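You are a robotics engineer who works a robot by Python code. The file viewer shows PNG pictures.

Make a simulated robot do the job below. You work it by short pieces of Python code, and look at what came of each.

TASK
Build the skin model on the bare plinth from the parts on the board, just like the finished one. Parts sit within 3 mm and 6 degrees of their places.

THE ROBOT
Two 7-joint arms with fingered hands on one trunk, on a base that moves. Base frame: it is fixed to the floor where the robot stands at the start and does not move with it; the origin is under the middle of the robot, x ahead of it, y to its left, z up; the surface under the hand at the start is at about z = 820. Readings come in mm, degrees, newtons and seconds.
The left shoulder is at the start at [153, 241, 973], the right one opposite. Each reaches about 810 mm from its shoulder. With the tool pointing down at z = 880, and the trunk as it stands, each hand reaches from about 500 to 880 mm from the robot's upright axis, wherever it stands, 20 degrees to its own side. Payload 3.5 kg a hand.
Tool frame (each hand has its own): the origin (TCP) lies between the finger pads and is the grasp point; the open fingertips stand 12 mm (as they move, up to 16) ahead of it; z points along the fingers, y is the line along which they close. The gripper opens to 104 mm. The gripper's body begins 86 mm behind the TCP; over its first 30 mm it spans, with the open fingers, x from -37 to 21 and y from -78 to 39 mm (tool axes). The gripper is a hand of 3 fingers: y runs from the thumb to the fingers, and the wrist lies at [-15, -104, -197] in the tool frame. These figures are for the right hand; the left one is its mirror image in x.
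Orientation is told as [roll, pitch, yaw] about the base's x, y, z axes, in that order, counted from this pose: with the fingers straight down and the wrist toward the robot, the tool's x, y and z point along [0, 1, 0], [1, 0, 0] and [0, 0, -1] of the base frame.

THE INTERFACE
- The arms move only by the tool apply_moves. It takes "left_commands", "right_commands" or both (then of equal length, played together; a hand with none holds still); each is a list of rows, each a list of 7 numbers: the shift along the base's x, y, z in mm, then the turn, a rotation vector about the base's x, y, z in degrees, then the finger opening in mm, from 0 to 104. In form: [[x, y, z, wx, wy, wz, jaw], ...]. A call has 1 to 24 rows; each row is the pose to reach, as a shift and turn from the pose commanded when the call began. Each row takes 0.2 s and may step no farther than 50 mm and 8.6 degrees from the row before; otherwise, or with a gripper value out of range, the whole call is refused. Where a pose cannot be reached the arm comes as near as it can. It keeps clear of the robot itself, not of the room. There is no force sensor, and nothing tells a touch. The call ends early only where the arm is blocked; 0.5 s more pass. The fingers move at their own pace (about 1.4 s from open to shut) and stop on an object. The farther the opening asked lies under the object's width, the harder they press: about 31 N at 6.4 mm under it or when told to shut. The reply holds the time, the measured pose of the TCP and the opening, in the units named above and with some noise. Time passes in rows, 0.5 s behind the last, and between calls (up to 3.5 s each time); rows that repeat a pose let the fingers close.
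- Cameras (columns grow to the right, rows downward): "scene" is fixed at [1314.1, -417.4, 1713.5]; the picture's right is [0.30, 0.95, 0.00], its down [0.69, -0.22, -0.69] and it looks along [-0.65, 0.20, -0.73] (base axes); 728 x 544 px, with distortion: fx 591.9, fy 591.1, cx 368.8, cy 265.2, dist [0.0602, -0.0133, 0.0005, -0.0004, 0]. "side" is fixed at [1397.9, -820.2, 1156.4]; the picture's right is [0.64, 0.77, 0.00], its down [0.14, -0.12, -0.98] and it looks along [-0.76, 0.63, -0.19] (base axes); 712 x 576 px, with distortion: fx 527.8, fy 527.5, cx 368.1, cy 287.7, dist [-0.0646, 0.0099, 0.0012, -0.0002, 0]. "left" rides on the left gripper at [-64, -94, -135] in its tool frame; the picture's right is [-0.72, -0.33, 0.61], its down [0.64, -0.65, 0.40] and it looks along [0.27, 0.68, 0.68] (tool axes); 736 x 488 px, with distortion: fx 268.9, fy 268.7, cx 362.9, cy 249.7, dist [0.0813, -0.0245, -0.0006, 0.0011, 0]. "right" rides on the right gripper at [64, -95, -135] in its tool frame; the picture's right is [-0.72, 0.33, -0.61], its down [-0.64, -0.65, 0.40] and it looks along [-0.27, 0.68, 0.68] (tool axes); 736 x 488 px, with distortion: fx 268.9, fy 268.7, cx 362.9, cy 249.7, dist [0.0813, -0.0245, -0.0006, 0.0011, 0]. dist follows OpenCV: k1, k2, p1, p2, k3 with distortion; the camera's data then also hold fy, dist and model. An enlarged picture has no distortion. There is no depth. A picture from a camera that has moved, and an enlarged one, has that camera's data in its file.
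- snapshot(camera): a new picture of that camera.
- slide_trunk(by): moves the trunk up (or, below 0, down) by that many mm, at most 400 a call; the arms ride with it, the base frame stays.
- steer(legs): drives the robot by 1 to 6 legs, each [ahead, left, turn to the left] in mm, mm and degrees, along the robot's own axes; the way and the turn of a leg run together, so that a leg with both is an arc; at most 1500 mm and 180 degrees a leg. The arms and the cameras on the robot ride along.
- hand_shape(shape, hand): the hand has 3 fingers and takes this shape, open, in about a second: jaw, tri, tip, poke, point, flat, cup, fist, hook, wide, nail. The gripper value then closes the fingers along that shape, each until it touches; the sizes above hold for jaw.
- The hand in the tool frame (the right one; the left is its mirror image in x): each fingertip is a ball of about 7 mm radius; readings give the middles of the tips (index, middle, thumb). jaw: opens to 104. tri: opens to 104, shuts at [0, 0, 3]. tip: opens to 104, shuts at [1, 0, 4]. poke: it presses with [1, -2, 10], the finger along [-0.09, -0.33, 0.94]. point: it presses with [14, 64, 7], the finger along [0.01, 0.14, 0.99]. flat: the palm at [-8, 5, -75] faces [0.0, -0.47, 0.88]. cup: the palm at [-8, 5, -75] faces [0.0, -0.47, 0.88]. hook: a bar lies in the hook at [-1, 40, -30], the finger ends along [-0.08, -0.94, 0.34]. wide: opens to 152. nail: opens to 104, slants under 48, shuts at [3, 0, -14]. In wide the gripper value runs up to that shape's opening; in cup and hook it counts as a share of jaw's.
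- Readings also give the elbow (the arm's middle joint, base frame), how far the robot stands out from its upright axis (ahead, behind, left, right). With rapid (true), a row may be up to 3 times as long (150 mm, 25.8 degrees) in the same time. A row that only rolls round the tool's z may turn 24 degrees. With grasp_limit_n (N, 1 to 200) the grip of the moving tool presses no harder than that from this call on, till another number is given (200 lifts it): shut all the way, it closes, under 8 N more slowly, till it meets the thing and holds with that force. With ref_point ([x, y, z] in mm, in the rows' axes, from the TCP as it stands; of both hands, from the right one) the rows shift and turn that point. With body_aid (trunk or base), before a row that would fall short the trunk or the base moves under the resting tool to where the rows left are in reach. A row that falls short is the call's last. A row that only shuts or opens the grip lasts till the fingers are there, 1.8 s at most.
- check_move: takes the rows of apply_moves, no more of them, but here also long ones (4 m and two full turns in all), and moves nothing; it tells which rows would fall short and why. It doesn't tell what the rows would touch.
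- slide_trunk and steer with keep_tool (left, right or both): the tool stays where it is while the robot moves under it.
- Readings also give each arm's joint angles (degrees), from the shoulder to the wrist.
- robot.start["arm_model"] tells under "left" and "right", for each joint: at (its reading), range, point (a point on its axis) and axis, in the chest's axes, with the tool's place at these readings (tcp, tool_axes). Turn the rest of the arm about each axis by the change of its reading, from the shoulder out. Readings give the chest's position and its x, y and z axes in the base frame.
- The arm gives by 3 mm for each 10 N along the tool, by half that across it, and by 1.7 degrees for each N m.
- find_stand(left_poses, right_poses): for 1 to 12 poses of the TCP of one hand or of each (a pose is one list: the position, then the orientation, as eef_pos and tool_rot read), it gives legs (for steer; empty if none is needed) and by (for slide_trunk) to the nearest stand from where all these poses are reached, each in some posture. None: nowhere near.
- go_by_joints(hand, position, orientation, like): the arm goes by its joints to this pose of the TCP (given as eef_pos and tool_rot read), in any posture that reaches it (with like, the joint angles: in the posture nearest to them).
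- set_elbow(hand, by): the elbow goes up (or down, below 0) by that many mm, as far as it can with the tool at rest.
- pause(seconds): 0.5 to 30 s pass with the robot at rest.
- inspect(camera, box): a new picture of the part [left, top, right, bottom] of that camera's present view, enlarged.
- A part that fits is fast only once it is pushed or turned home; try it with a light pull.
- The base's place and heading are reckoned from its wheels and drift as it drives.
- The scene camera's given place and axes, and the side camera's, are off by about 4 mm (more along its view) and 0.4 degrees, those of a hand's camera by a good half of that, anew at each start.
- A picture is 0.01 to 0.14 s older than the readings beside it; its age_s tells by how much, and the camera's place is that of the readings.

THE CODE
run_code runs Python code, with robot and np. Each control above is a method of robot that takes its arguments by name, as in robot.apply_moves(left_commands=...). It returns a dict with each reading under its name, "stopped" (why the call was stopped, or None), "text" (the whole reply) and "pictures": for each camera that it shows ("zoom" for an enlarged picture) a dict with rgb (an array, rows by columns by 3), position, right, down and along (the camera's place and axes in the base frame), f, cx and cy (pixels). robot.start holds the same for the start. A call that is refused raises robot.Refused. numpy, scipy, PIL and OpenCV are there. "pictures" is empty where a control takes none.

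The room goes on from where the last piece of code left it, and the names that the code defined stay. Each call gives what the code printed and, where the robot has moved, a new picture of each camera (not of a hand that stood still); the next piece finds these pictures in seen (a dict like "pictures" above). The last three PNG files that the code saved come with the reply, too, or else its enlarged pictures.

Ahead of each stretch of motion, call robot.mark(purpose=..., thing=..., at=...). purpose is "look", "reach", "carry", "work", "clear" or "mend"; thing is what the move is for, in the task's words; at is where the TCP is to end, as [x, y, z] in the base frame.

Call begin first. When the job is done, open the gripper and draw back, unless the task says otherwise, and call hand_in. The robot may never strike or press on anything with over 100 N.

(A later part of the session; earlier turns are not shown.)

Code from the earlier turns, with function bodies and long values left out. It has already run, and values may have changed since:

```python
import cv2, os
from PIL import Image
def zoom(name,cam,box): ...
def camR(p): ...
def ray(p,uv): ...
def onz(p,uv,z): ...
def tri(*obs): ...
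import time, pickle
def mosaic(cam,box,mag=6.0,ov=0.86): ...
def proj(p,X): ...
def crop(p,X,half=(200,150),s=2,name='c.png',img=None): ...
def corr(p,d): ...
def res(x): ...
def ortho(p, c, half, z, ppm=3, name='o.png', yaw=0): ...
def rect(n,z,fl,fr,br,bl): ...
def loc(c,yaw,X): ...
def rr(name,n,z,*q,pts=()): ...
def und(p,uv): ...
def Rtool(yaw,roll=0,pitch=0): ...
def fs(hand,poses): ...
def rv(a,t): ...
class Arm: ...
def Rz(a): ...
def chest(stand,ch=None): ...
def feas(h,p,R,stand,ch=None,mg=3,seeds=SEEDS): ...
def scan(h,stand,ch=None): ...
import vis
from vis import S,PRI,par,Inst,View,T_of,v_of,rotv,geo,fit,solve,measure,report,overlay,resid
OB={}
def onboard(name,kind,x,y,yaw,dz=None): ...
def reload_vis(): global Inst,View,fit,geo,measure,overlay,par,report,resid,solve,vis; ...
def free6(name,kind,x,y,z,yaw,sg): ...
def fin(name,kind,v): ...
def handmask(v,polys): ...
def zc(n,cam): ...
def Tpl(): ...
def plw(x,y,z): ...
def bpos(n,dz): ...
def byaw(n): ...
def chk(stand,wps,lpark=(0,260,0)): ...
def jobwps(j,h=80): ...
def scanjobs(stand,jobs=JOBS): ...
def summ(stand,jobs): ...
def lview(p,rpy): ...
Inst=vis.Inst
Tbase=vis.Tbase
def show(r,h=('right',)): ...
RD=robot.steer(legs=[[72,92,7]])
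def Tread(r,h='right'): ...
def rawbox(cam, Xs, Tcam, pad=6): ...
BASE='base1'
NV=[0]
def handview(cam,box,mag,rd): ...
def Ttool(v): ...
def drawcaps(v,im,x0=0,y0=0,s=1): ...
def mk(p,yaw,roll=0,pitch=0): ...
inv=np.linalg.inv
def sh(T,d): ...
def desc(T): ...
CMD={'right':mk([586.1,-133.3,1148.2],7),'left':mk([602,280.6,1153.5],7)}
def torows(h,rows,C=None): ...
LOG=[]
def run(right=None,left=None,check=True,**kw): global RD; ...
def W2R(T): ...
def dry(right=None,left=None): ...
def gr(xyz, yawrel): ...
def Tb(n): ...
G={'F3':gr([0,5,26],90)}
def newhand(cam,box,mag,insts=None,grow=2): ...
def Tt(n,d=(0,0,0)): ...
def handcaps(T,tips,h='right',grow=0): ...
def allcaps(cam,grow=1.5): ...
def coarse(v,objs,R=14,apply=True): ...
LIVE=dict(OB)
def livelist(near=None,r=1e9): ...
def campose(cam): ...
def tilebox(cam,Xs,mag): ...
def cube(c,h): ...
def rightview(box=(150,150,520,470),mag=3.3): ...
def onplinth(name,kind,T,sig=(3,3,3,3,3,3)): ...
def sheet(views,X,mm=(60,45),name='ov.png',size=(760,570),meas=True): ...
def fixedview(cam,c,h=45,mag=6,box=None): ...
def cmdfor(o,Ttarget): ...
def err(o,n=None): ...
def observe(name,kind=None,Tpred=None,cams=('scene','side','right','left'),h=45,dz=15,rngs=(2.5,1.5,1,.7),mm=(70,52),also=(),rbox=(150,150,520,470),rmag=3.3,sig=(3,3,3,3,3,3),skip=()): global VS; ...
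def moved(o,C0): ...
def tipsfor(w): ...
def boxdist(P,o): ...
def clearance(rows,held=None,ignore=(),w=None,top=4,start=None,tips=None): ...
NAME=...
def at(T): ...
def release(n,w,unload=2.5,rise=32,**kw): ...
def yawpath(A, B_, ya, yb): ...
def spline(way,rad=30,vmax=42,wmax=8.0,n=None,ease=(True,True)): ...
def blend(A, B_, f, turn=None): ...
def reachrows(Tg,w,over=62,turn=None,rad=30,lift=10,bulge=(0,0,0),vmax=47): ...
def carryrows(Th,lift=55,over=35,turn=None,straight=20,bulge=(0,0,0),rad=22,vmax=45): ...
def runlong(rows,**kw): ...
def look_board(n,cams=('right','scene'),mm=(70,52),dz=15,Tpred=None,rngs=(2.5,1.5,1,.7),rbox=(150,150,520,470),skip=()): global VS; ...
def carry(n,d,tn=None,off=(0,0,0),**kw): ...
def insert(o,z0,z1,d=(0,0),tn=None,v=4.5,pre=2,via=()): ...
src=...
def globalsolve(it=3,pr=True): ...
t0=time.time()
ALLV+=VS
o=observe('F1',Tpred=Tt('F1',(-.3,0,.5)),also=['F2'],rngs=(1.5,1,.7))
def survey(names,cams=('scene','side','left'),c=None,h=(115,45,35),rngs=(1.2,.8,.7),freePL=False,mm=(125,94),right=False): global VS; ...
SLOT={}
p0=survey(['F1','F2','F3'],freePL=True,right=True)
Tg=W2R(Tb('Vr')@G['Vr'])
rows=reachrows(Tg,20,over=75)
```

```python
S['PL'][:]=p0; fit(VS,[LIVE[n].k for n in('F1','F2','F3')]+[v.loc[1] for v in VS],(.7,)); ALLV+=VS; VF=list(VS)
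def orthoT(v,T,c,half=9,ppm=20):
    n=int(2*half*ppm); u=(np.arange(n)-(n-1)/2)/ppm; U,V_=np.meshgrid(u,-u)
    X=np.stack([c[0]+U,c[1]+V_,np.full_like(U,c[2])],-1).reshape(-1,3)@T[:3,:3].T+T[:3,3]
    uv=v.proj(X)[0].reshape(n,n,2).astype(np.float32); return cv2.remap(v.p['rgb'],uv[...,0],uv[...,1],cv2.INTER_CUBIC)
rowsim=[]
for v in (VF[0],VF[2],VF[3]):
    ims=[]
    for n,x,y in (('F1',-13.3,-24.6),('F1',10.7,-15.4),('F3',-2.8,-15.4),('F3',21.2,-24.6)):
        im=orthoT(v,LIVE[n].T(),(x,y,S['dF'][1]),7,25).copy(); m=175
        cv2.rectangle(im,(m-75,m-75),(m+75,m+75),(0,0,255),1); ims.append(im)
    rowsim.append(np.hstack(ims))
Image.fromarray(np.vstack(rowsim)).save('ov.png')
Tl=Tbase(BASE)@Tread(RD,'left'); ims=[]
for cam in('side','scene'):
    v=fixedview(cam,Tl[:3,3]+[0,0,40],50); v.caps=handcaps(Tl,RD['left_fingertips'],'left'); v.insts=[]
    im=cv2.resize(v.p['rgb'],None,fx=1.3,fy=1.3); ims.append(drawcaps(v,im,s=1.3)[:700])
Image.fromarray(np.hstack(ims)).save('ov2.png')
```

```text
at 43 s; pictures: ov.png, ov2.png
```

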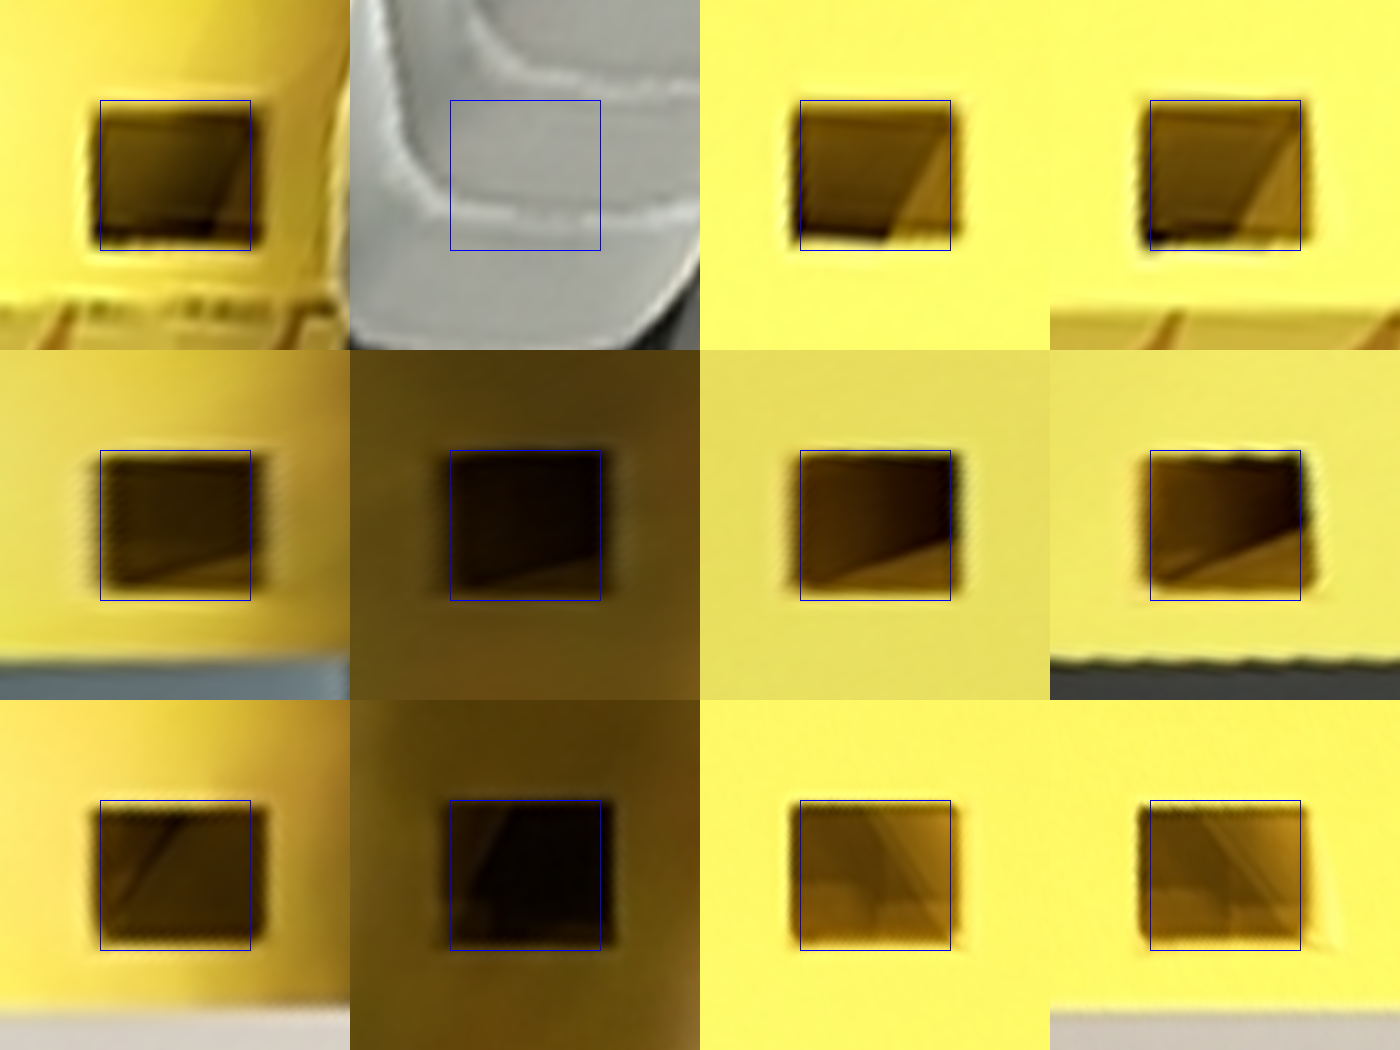

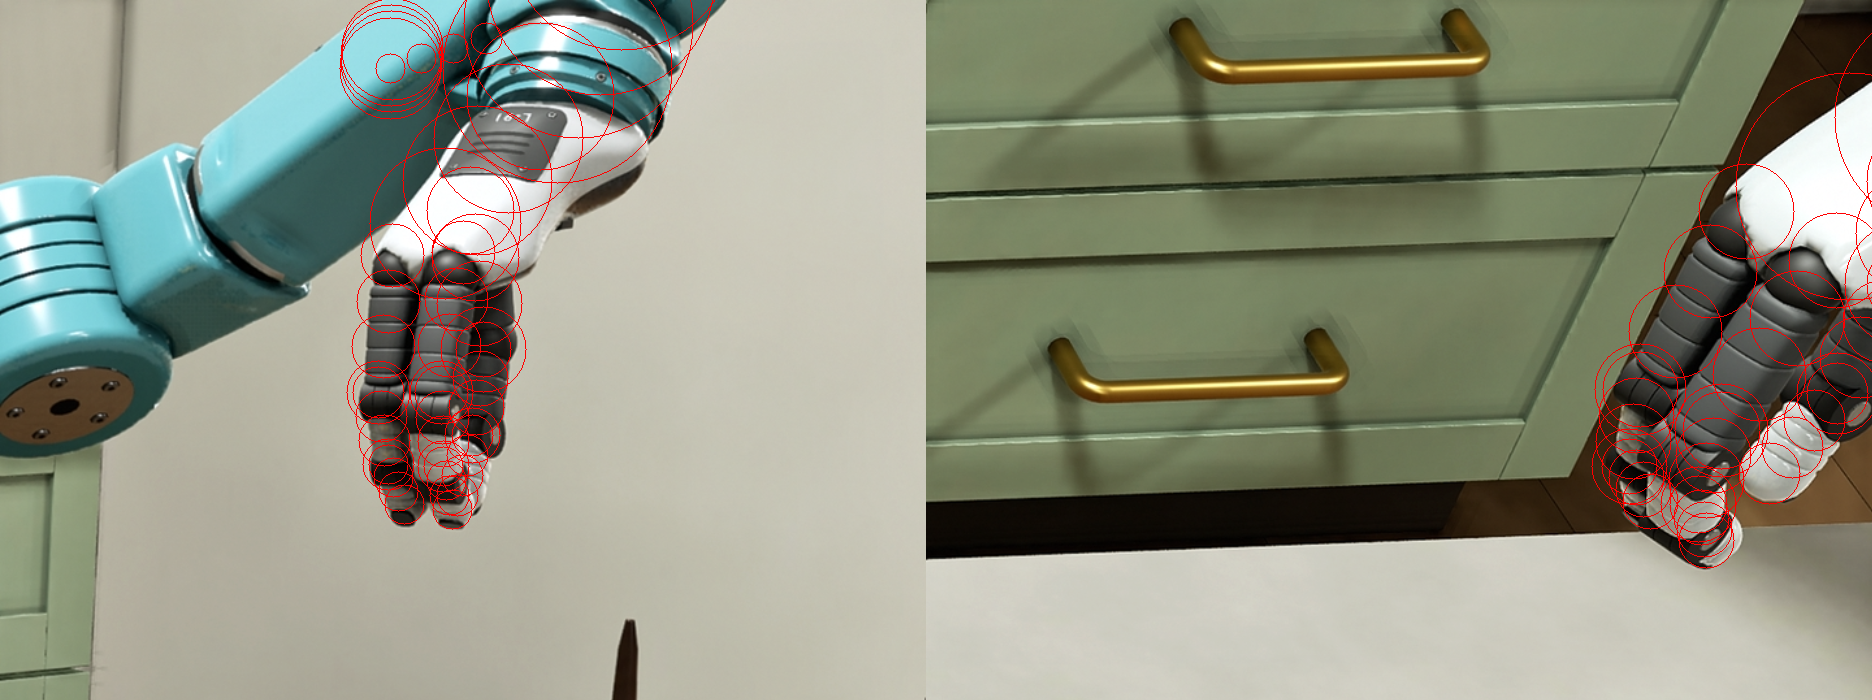

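```python
src=src.replace("g.loop([(x-a,y-a,H),(x+a,y-a,H),(x+a,y+a,H),(x-a,y+a,H)],[1],'hole')","g.loop([(x-3.4,y-2.8,H),(x+3.4,y-2.8,H),(x+3.4,y+2.8,H),(x-3.4,y+2.8,H)],[1],'hole')")
_V,_I=vis.View,vis.Inst; reload_vis(); vis.View,vis.Inst=_V,_I
S['dFh'][:]=[6,-15.33,-24.55,10.8,-13.15,-2.75,21.25]; PRI['dFh']=(S['dFh'].copy(),np.full(7,.02))
for v in ALLV:
    for x in list(v.m):
        if x.kind in('F1','F3') and len(v.m[x]): v.m[x]=v.m[x][geo(x.kind).tag[v.m[x][:,0].astype(int)]!='hole']
G['Vr']=gr([1,-1,3.3],0); Tg=W2R(Tb('Vr')@G['Vr']); Tp=sh(Tg,[0,0,17])
rows=reachrows(Tp,17,over=55); clearance(rows+[(Tg,17)],top=4); print(len(rows),[round(j) for T,j in rows])
robot.mark(purpose='reach',thing=NAME['Vr'],at=at(Tg))
run(rows)
def look_only(c,cams=('right',),mm=(60,45),rbox=(100,100,560,488),rmag=2.8):
    global VS
    VS=[]
    for cam in cams:
        if cam=='right':
            v=rightview(rbox,rmag); v.insts=livelist(c,260); print('coarse',coarse(v,v.insts,R=10))
        else: v=fixedview(cam,c)
        VS.append(v)
    fit(VS,[v.loc[1] for v in VS],(2,1.2,.7)); report(VS); Tw=Ttool(VS[0])
    print('noise',S[VS[0].loc[1]],'tool-cmd',desc(W2R(Tw))-desc(CMD['right'])); sheet(VS,c,mm); return Tw
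Tw=look_only(Tb('Vr')[:3,3]+[0,0,10],('right','side')); print(desc(inv(Tb('Vr'))@Tw))
```

```text
clearance [('hand-Vb', 2.3, 18), ('hand-BD', 2.4, 18), ('hand-Vr', 2.6, 18), ('hand-F1', 22.1, 1)]
17 [75, 64, 52, 39, 26, 17, 17, 17, 17, 17, 17, 17, 17, 17, 17, 17, 17]
cmd [ 752.77 -331.07  868.16   -0.01    0.02  -15.31] rows 17
right [753.7, -331.1, 867.7] [-0.1, 0.2, -15.5] w 15.2 tips [[6.5, 15.2, 3.8], [-11.2, 14.5, 4.4], [-0.4, -16.3, 3.5]] q [134.2, 74.2, -99.0, 89.0, 73.3, -72.7, 38.4] elbow [390.4, -394.5, 1002.7]
t 46.4 stopped None base [64.7, 95.8, 6.9] chest [203.3, 111.0, 973.7]
coarse (array([-7.,  4.]), np.float64(3.0506147960704917))
r54 E1:5/0.17 Iy:8/0.48 Ib:2/0.13 Vb:55/0.09 Vr:29/0.11 BD:18/0.22
si55 D1:57/0.12 E1:16/0.15 E2:3/0.20 E3:10/0.05 Ia:23/0.03 Iy:6/0.11 Ic:22/0.09 Vb:45/0.11 Vr:51/0.09 BD:17/0.10
noise [ 1.16 -0.79  0.65 -0.    0.11  0.09] tool-cmd [ 2.29 -0.1  -0.37  0.08  0.24 -0.16]
[  1.51  -3.23  19.93   0.08   0.24 -90.16]
at 46 s; pictures: scene, right, side, ov.png
```

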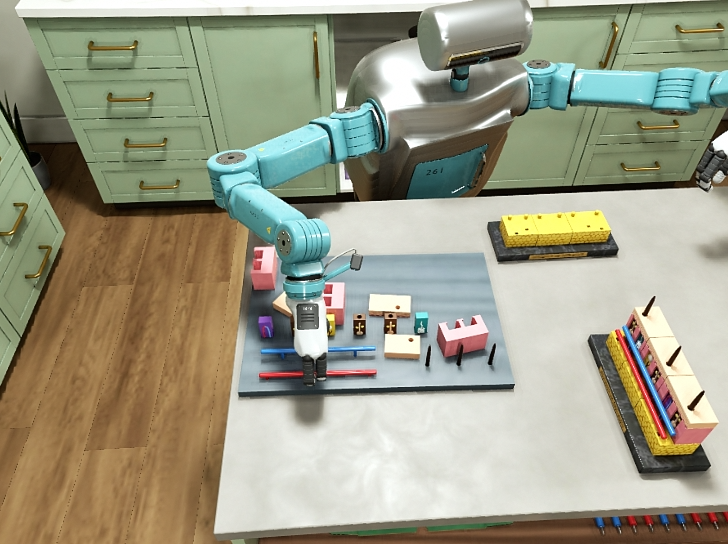

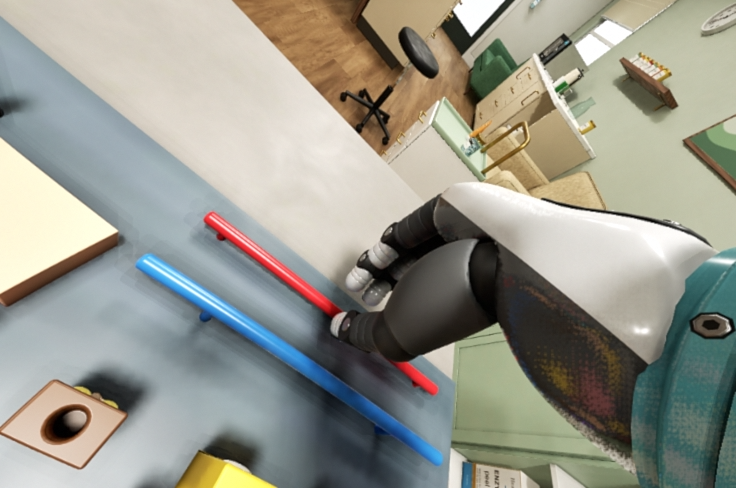

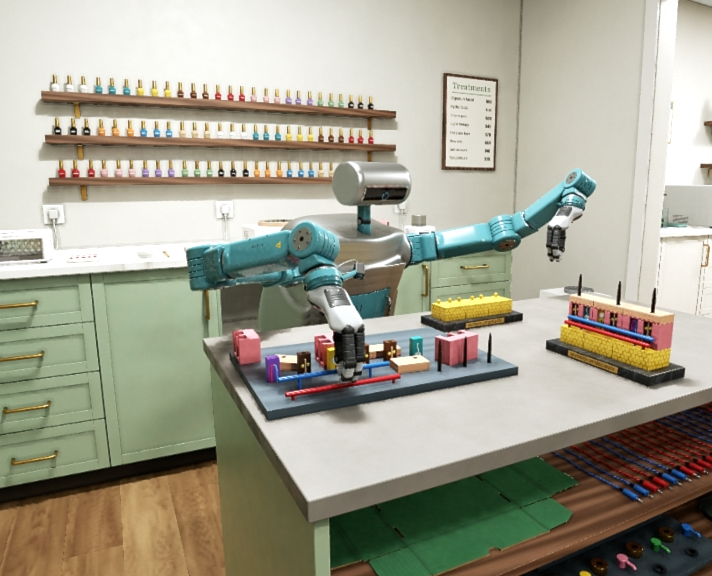

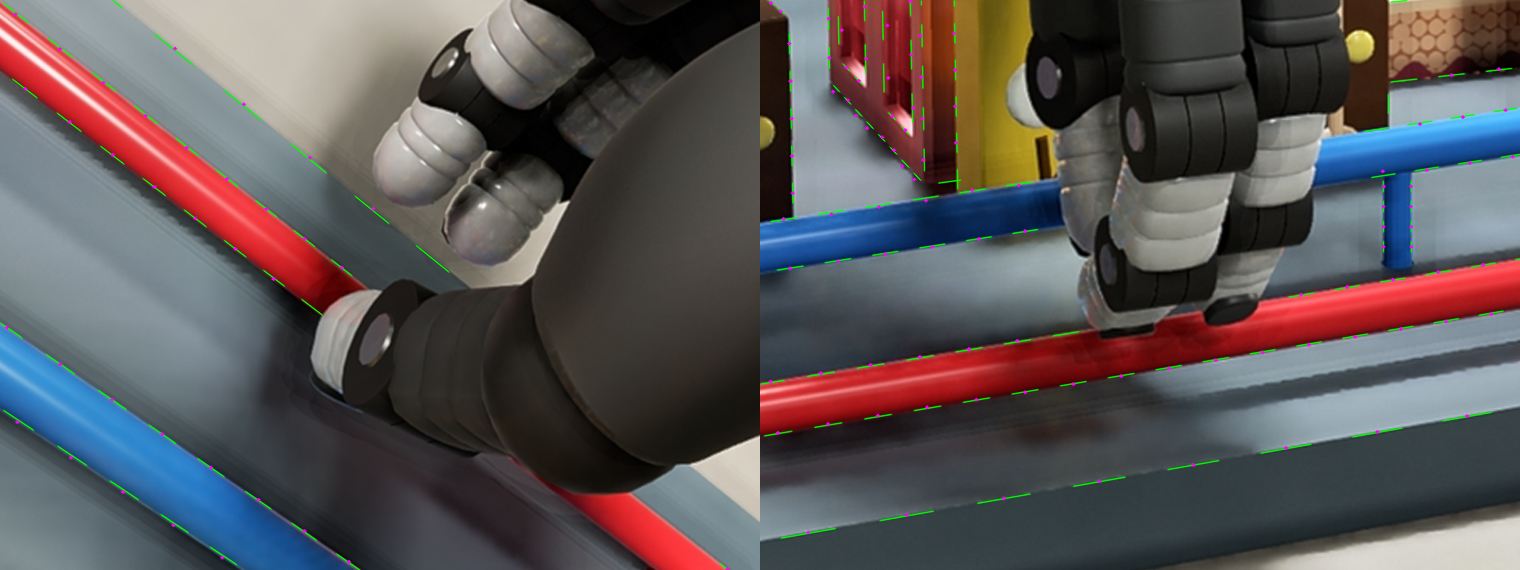

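```python
ALLV+=VS
def cmdtool(Tw,Tgoal):
    B=Tbase(BASE); return inv(B)@Tgoal@inv(Tw)@B@CMD['right']
G['Vr']=gr([0.5,-1,3.8],0); Tg=cmdtool(Tw,Tb('Vr')@G['Vr'])
rows=[(sh(Tg,[0,0,12]),17),(sh(Tg,[0,0,5]),17),(sh(Tg,[0,0,1]),17),(Tg,17),(Tg,0)]
run(rows,grasp_limit_n=12)
G['Vr']=look_board('Vr',('right','scene','side'),mm=(110,82),dz=0,rbox=(100,100,560,488),rngs=(1.5,1,.7))
```

```text
cmd [ 750.34 -331.46  852.02   -0.09   -0.22  -15.15] rows 5
right [752.7, -330.9, 851.7] [0.0, -0.2, -15.1] w 3.4 tips [[5.9, 9.1, 4.8], [-11.1, 10.0, 4.0], [0.1, -8.4, 3.5]] q [132.5, 75.8, -99.4, 91.2, 72.1, -70.6, 39.5] elbow [381.3, -396.6, 998.8]
t 48.6 stopped None base [64.7, 95.8, 6.9] chest [203.2, 111.0, 973.8]
r57 E1:5/0.21 Iy:9/0.54 Ib:2/0.18 Vb:57/0.09 Vr:18/0.11 BD:16/0.11
sc58 Ip:6/0.40 Ia:3/0.15 Iy:2/0.59 Ib:4/0.64 Vb:28/0.07 Vr:37/0.04 BD:12/0.05
si59 D1:47/0.11 E1:16/0.13 E2:3/0.22 E3:10/0.06 Ia:23/0.05 Iy:5/0.14 Ib:5/0.04 Ic:22/0.10 Vb:43/0.09 Vr:44/0.07 BD:15/0.09
Vr moved [-0.07  0.06  0.01  0.13  0.05 -0.13]
tool-cmd [1.28 0.29 0.08 0.09 0.18 0.02] tool in part [  0.67   0.02   4.24   0.06  -0.2  -89.69]
at 49 s; pictures: scene, right, side, ov.png
```

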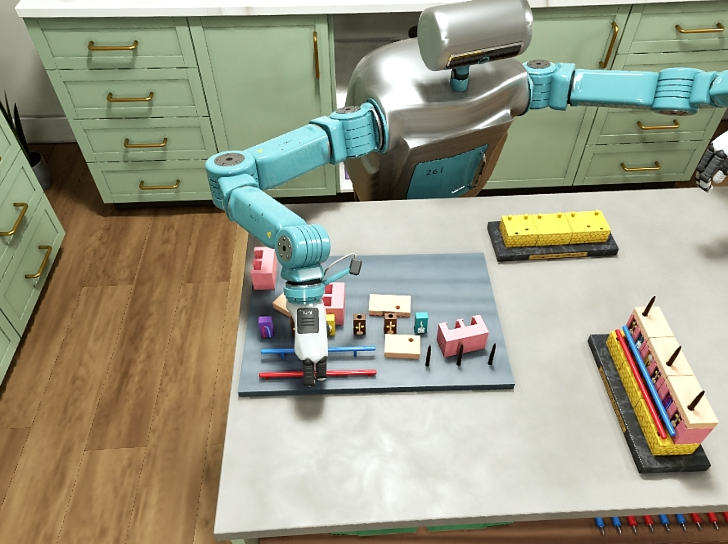

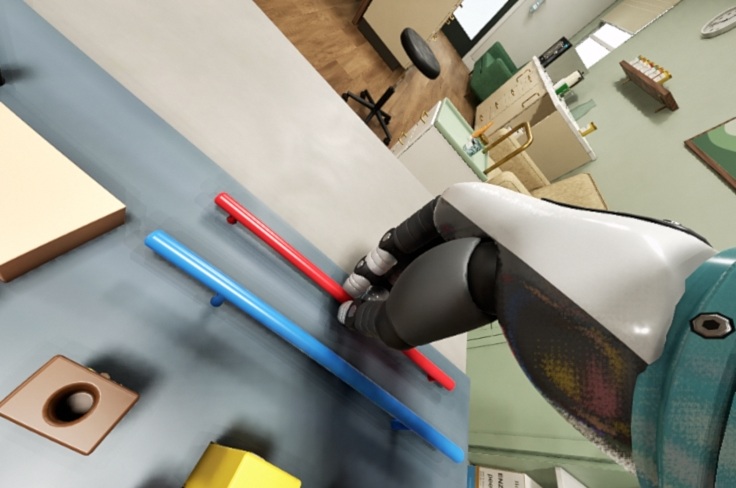

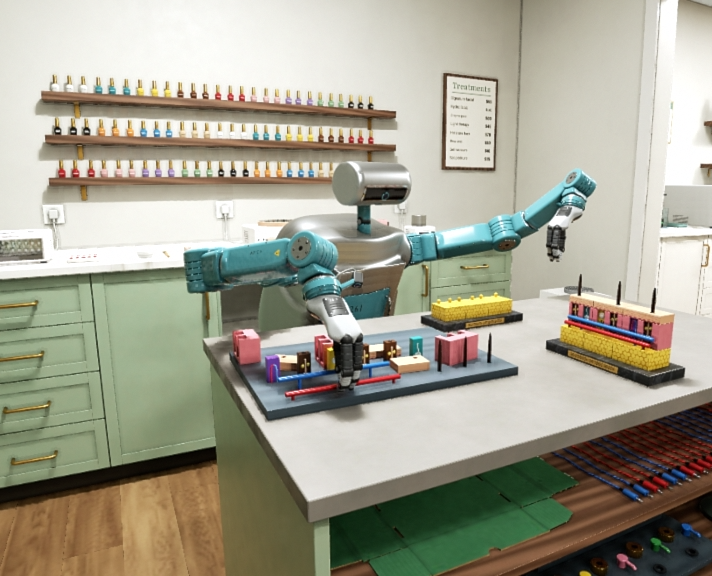

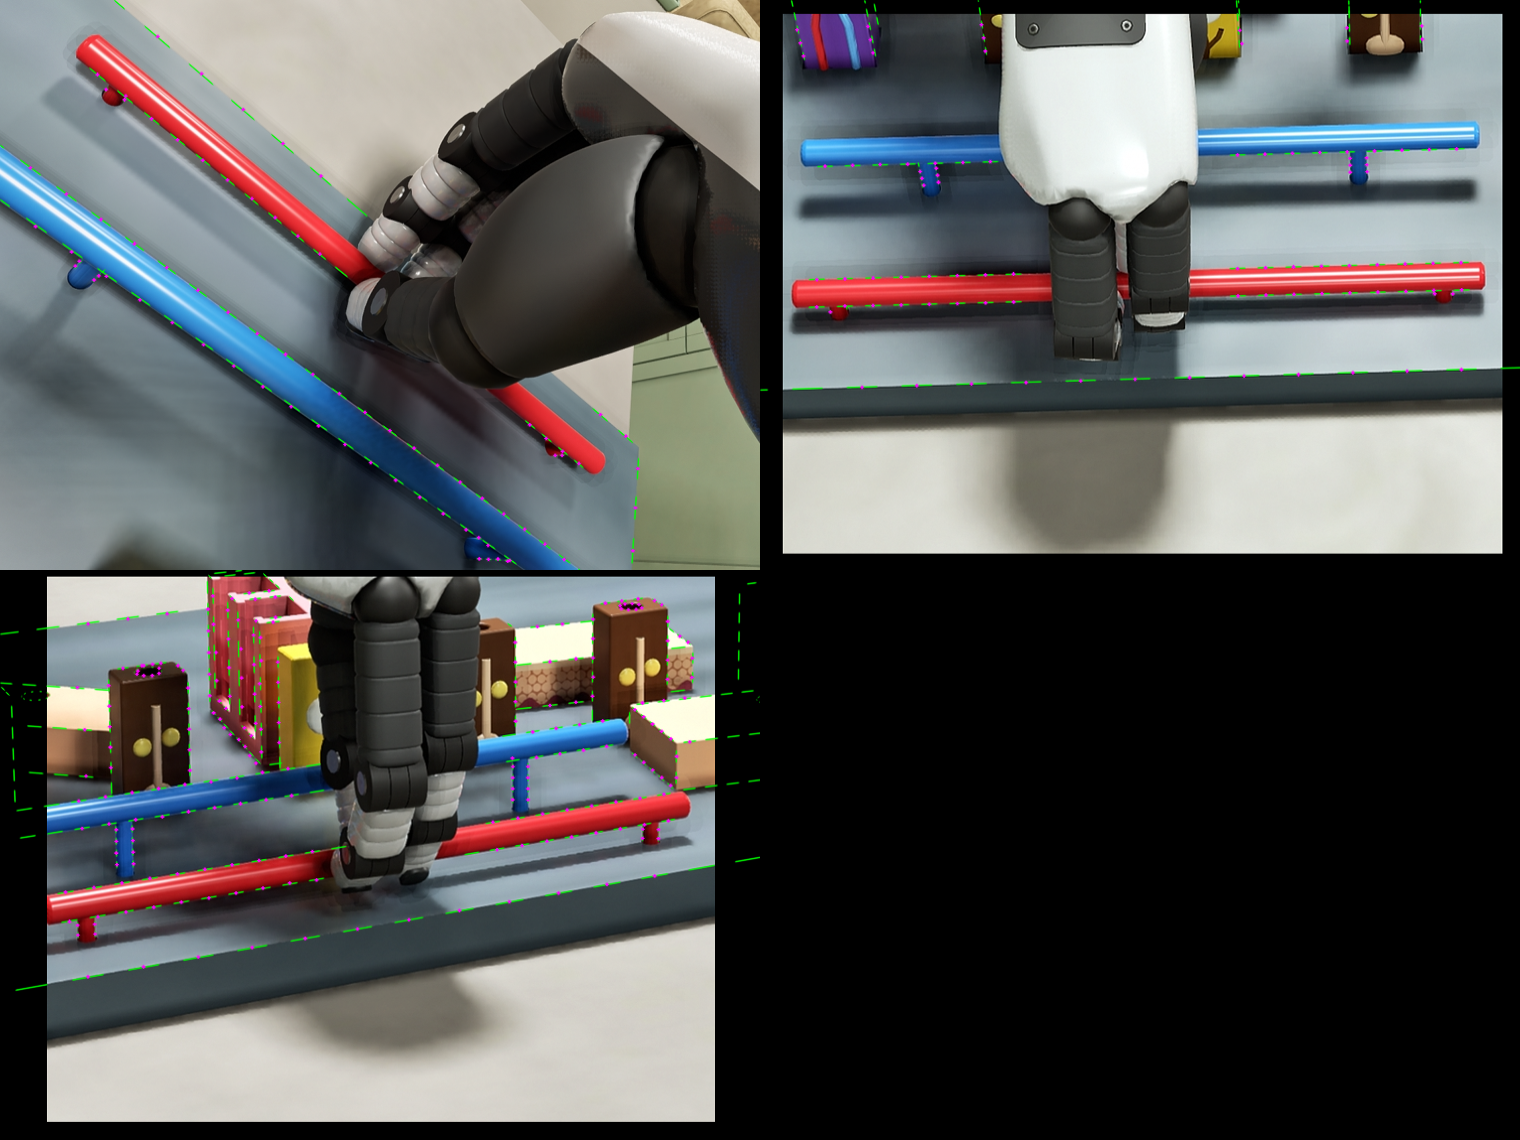

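```python
Th,rows=carry('Vr',(0,0,19),off=(0.8,1.3,-1.2),lift=88,over=32,straight=40); print(len(rows),[desc(T)[:3] for T,j in rows[:4]])
runlong(rows)
def pts_pl(c,h): return np.array([plw(*(np.array([a*h[0],b*h[1],d*h[2]])+c)) for a in(-1,1) for b in(-1,1) for d in(-1,1)])
def observe(name,Tpred=None,cams=('scene','side','right','left'),h=(45,45,45),dz=15,rngs=(2.5,1.5,1,.7),mm=(70,52),also=(),rbox=(150,150,520,470),rmag=3.3,sig=(3,3,3,3,3,3),skip=(),co=False):
    global VS
    old=LIVE[name]
    o=onplinth(name,old.kind,Tpred if Tpred is not None else old.T(),sig); o.skip=skip
    c=o.T()[:3,3]+[0,0,dz]; VS=[]; pts=pts_pl((inv(Tpl())@np.r_[c,1])[:3],h)
    for cam in cams:
        if cam=='right':
            v=rightview(rbox,rmag); v.insts=livelist(c,260)
            coarse(v,[x for x in v.insts if x is not o],R=10)
        else:
            m=6 if cam!='left' else 5; v=fixedview(cam,c,mag=m,box=tilebox(cam,pts,m))
        VS.append(v)
    refit(o,rngs,also,mm,c); return o
def refit(o,rngs=(1,.7),also=(),mm=(70,52),c=None):
    fr=[o.k]+[v.loc[1] for v in VS]+[LIVE[a].k for a in also]
    sd=fit(VS,fr,rngs); report(VS); n=o.name
    print(n,'err',err(o,SLOT.get(n,n)),'sd',sd[o.k])
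    for a in also: print('  ',a,'err',err(LIVE[a],SLOT.get(a,a)))
    for v in VS:
        if v.p['cam']=='right': print('tool-cmd',desc(W2R(Ttool(v)))-desc(CMD['right']),'tool in part',desc(inv(o.T())@Ttool(v)))
    sheet(VS,o.T()[:3,3] if c is None else c,mm)
o=observe('Vr',Tpred=Tt('Vr',(0,0,19)),h=(108,30,25),dz=-10,mm=(115,86),rbox=(120,120,520,440),rmag=4,sig=(3,3,3,8,3,3),rngs=(3,2,1.2,.8))
```

```text
clearance [('hand-BD', 5.1, 1), ('part-BD', 6.5, 2), ('hand-Vb', 6.8, 1), ('part-F1', 12.2, 19), ('part-F3', 12.3, 19)]
19 [array([ 750.34, -331.46,  859.87]), array([ 750.34, -331.46,  877.34]), array([ 749.89, -329.97,  907.78]), array([ 741.69, -303.04,  937.97])]
cmd [583.14 217.83 910.72   0.04  -0.21 -12.51] rows 19
right [582.6, 217.1, 910.4] [0.3, 0.0, -12.7] w 0.2 tips [[6.7, 4.0, 3.8], [-11.2, 1.7, 3.3], [-0.4, -3.2, 2.2]] q [144.3, -2.3, -92.8, 93.3, 87.2, -99.0, 111.9] elbow [501.0, -54.8, 1118.6]
t 52.8 stopped None base [64.7, 95.8, 6.9] chest [204.4, 112.1, 970.2]
sc61 F1:42/0.12 F2:21/0.14 F3:35/0.10 Vr:1/0.73 PL:25/0.09
si62 F1:54/0.10 F2:23/0.18 F3:40/0.08 Vr:29/0.07 PL:30/0.21 BD:7/0.30
r63 F1:17/0.06 F2:22/0.06 F3:40/0.07 Vr:1/0.30 PL:17/0.06 BD:4/0.04
l64 F1:35/0.06 F2:29/0.05 F3:62/0.06 Vr:14/0.02 PL:31/0.06 BD:6/0.10
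Vr err [-3.95 -0.48 17.34 -1.54  0.25 -0.05] sd [0.17 0.07 0.04 0.72 0.04 0.05]
tool-cmd [ 0.3  -0.09 -0.85  0.16  0.18 -0.17] tool in part [  3.11   0.52   6.27   0.47   1.53 -89.81]
at 53 s; pictures: scene, right, side, ov.png
```

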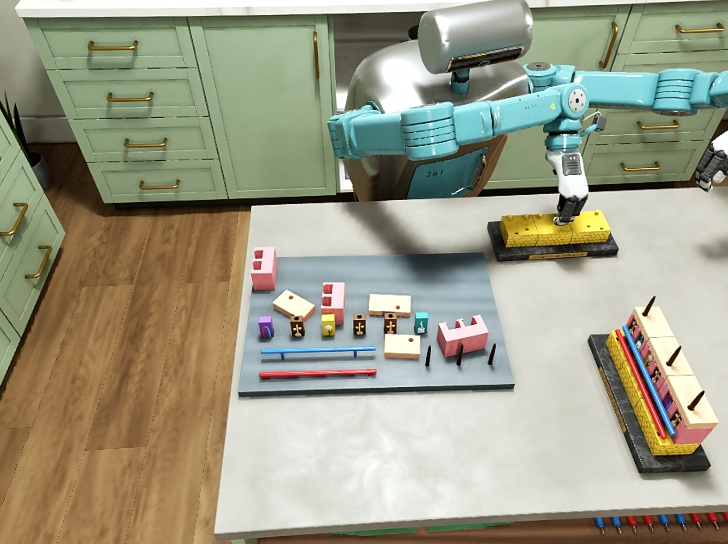

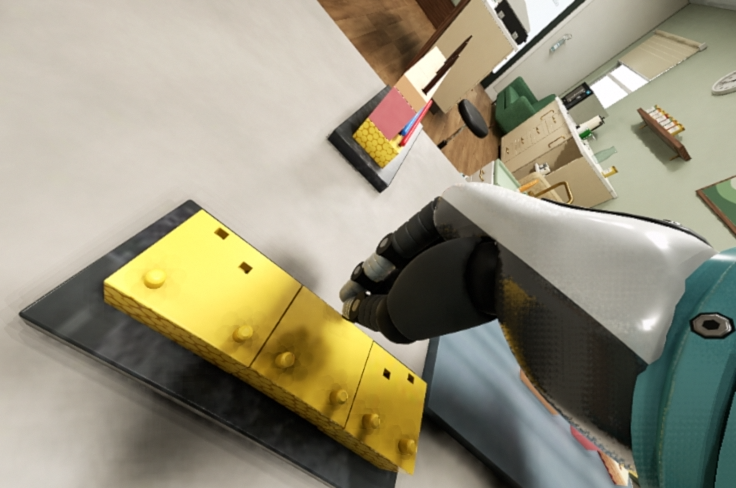

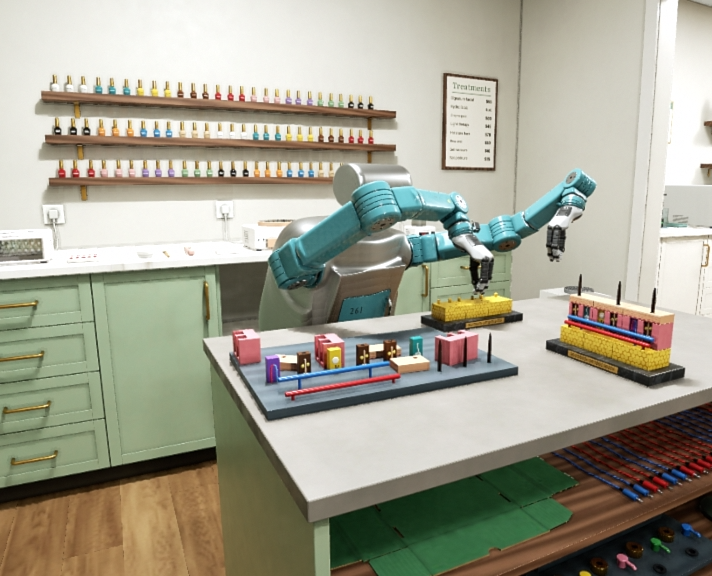

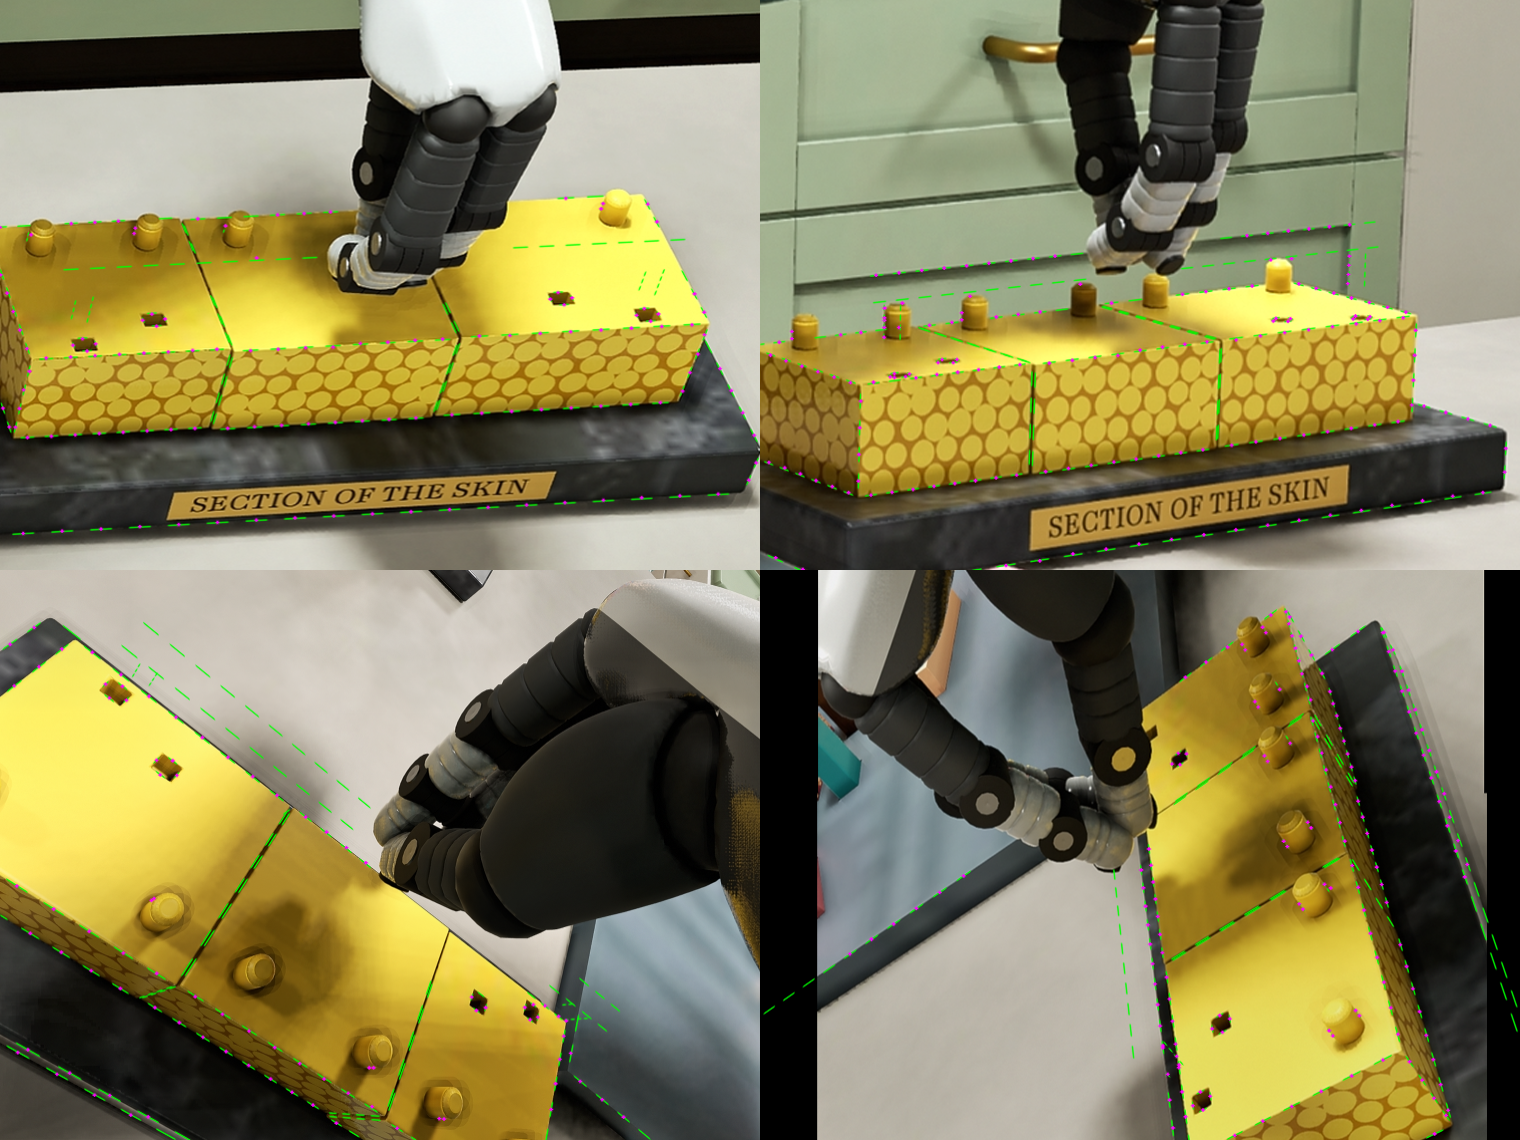

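```python
LIVE['Vr']=OB['Vr']; 
G0=G['Vr']
NV[0]+=1;k='h:%d'%NV[0]; par(k,v_of(OB['Vr'].T()),[3,3,3,6,2,3]); x=Inst('Vr','Vr',k); x.k=k; LIVE['Vr']=x
c=x.T()[:3,3]; pts=np.array([(x.T()@[a*108,b*45,d*18,1])[:3] for a in(-1,1) for b in(-1,1) for d in(-1,1)])
VS=[fixedview(cam,c,box=tilebox(cam,pts,6)) for cam in('scene','side')]
fit(VS,[k]+[v.loc[1] for v in VS],(2.5,1.5,.8)); report(VS); print(v_of(inv(OB['Vr'].T())@x.T()))
ims=[]
for v in VS:
    for X in ([-88,0,-8],[88,0,-8]):
        ims.append(overlay(v,(x.T()@np.r_[X,1])[:3],(45,35),6,None,False))
Image.fromarray(np.vstack([np.hstack(ims[:2]),np.hstack(ims[2:])])).save('ov.png')
for t,C,r in LOG[-4:]: print(t,desc(C)[:3],r['right_eef_pos'],r['right_joint angles'],r['right_fingertips'])
```

```text
sc66 E1:5/0.28 Ip:6/0.15 Ia:5/0.11 Iy:4/0.23 Ib:4/0.62 Ic:1/0.04 Vb:36/0.03 Vr:28/0.01 BD:13/0.07
si67 D1:62/0.09 E1:36/0.11 E2:17/0.12 E3:10/0.04 Ip:9/0.02 Ia:22/0.04 Iy:15/0.02 Ib:23/0.09 Ic:22/0.08 It:5/0.05 Vb:64/0.05 Vr:56/0.08 BD:20/0.07
[ 0.15  1.21 -0.05 -2.92  0.04  0.03]
42.7 [543.22 150.9  902.88] [543.7, 152.5, 900.8] [146.1, 8.3, -91.7, 113.5, 90.7, -100.1, 121.2] [[6.2, 45.2, 3.7], [-11.6, 44.9, 4.4], [-0.7, -46.1, 2.9]]
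46.4 [ 752.77 -331.07  868.16] [753.7, -331.1, 867.7] [134.2, 74.2, -99.0, 89.0, 73.3, -72.7, 38.4] [[6.5, 15.2, 3.8], [-11.2, 14.5, 4.4], [-0.4, -16.3, 3.5]]
48.6 [ 750.34 -331.46  852.02] [752.7, -330.9, 851.7] [132.5, 75.8, -99.4, 91.2, 72.1, -70.6, 39.5] [[5.9, 9.1, 4.8], [-11.1, 10.0, 4.0], [0.1, -8.4, 3.5]]
52.8 [583.14 217.83 910.72] [582.6, 217.1, 910.4] [144.3, -2.3, -92.8, 93.3, 87.2, -99.0, 111.9] [[6.7, 4.0, 3.8], [-11.2, 1.7, 3.3], [-0.4, -3.2, 2.2]]
at 53 s; pictures: ov.png
```

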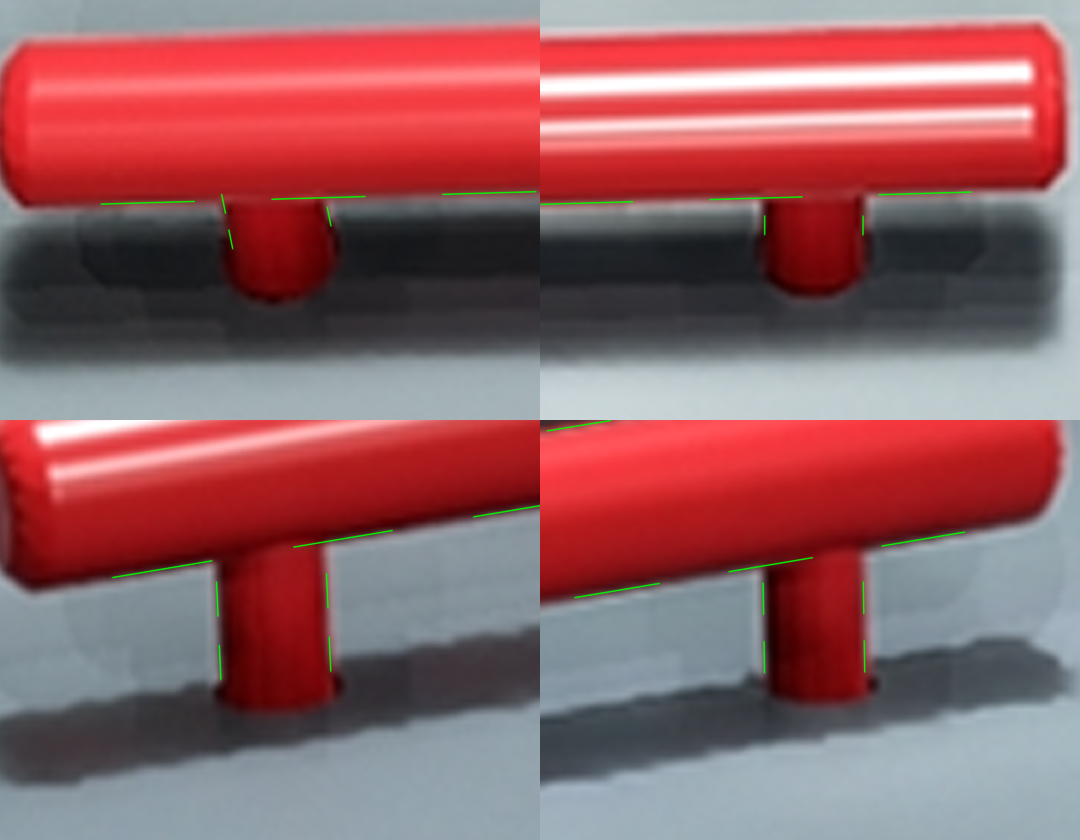

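```python
src=src.replace("g.box.append(((-L/2,-r*.75,-r*.75),(L/2,r*.75,r*.75)))","g.box.append(((-L/2,-r*.68,-r*.68),(L/2,r*.68,r*.68)))")
_V,_I=vis.View,vis.Inst; reload_vis(); vis.View,vis.Inst=_V,_I
G['Vr']=gr([0.5,0,1.6],0); Tg=sh(W2R(OB['Vr'].T()@G['Vr']),[-1.8,0,0]); Tp=sh(Tg,[0,0,17])
C=CMD['right']; top=sh(Tp,[0,0,62]); A=sh(C,[0,0,15])
rows=spline([(C,17),(A,17),(top,17),(Tp,17)],rad=[12,35],vmax=47,ease=((.4,.8),(.08,.2,.32,.45,.7))); clearance(rows+[(Tg,17)]); print(len(rows))
robot.mark(purpose='mend',thing=NAME['Vr'],at=at(Tg))
run(rows)
Tw=look_only(Tb('Vr')[:3,3]+[0,0,10],('right','side','scene')); print(desc(inv(OB['Vr'].T())@Tw))
```

```text
clearance [('hand-Vb', -0.5, 19), ('hand-BD', 0.7, 19), ('hand-Vr', 4.0, 19), ('hand-F2', 28.0, 1)]
18
cmd [ 749.87 -331.29  866.46   -0.01    0.02  -15.31] rows 18
right [751.6, -330.9, 864.8] [0.0, 0.0, -15.3] w 17.4 tips [[6.4, 16.1, 2.4], [-11.0, 14.6, 3.9], [0.6, -15.8, 3.4]] q [133.9, 75.0, -98.4, 90.3, 72.9, -72.9, 38.8] elbow [384.1, -396.9, 1000.6]
t 56.6 stopped None base [64.7, 95.8, 6.9] chest [204.1, 111.4, 973.3]
coarse (array([-9.,  2.]), np.float64(3.198357280949185))
r68 E1:5/0.03 Iy:10/0.50 Ib:3/0.04 Vb:56/0.06 Vr:29/0.09 BD:17/0.11
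si69 D1:55/0.12 E1:16/0.14 E2:3/0.19 E3:10/0.05 Ia:23/0.03 Iy:5/0.13 Ib:3/0.05 Ic:22/0.11 Vb:45/0.10 Vr:50/0.08 BD:17/0.10
sc70 Ip:10/0.17 Ia:4/0.06 Iy:4/0.54 Ib:7/0.43 Vb:44/0.08 Vr:38/0.05 BD:13/0.11
noise [ 1.91 -0.7   0.32  0.08  0.12  0.06] tool-cmd [ 2.12  0.92 -0.58  0.03  0.13 -0.04]
[  1.47  -0.06  18.02   0.03   0.13 -90.04]
at 57 s; pictures: scene, right, side, ov.png
```

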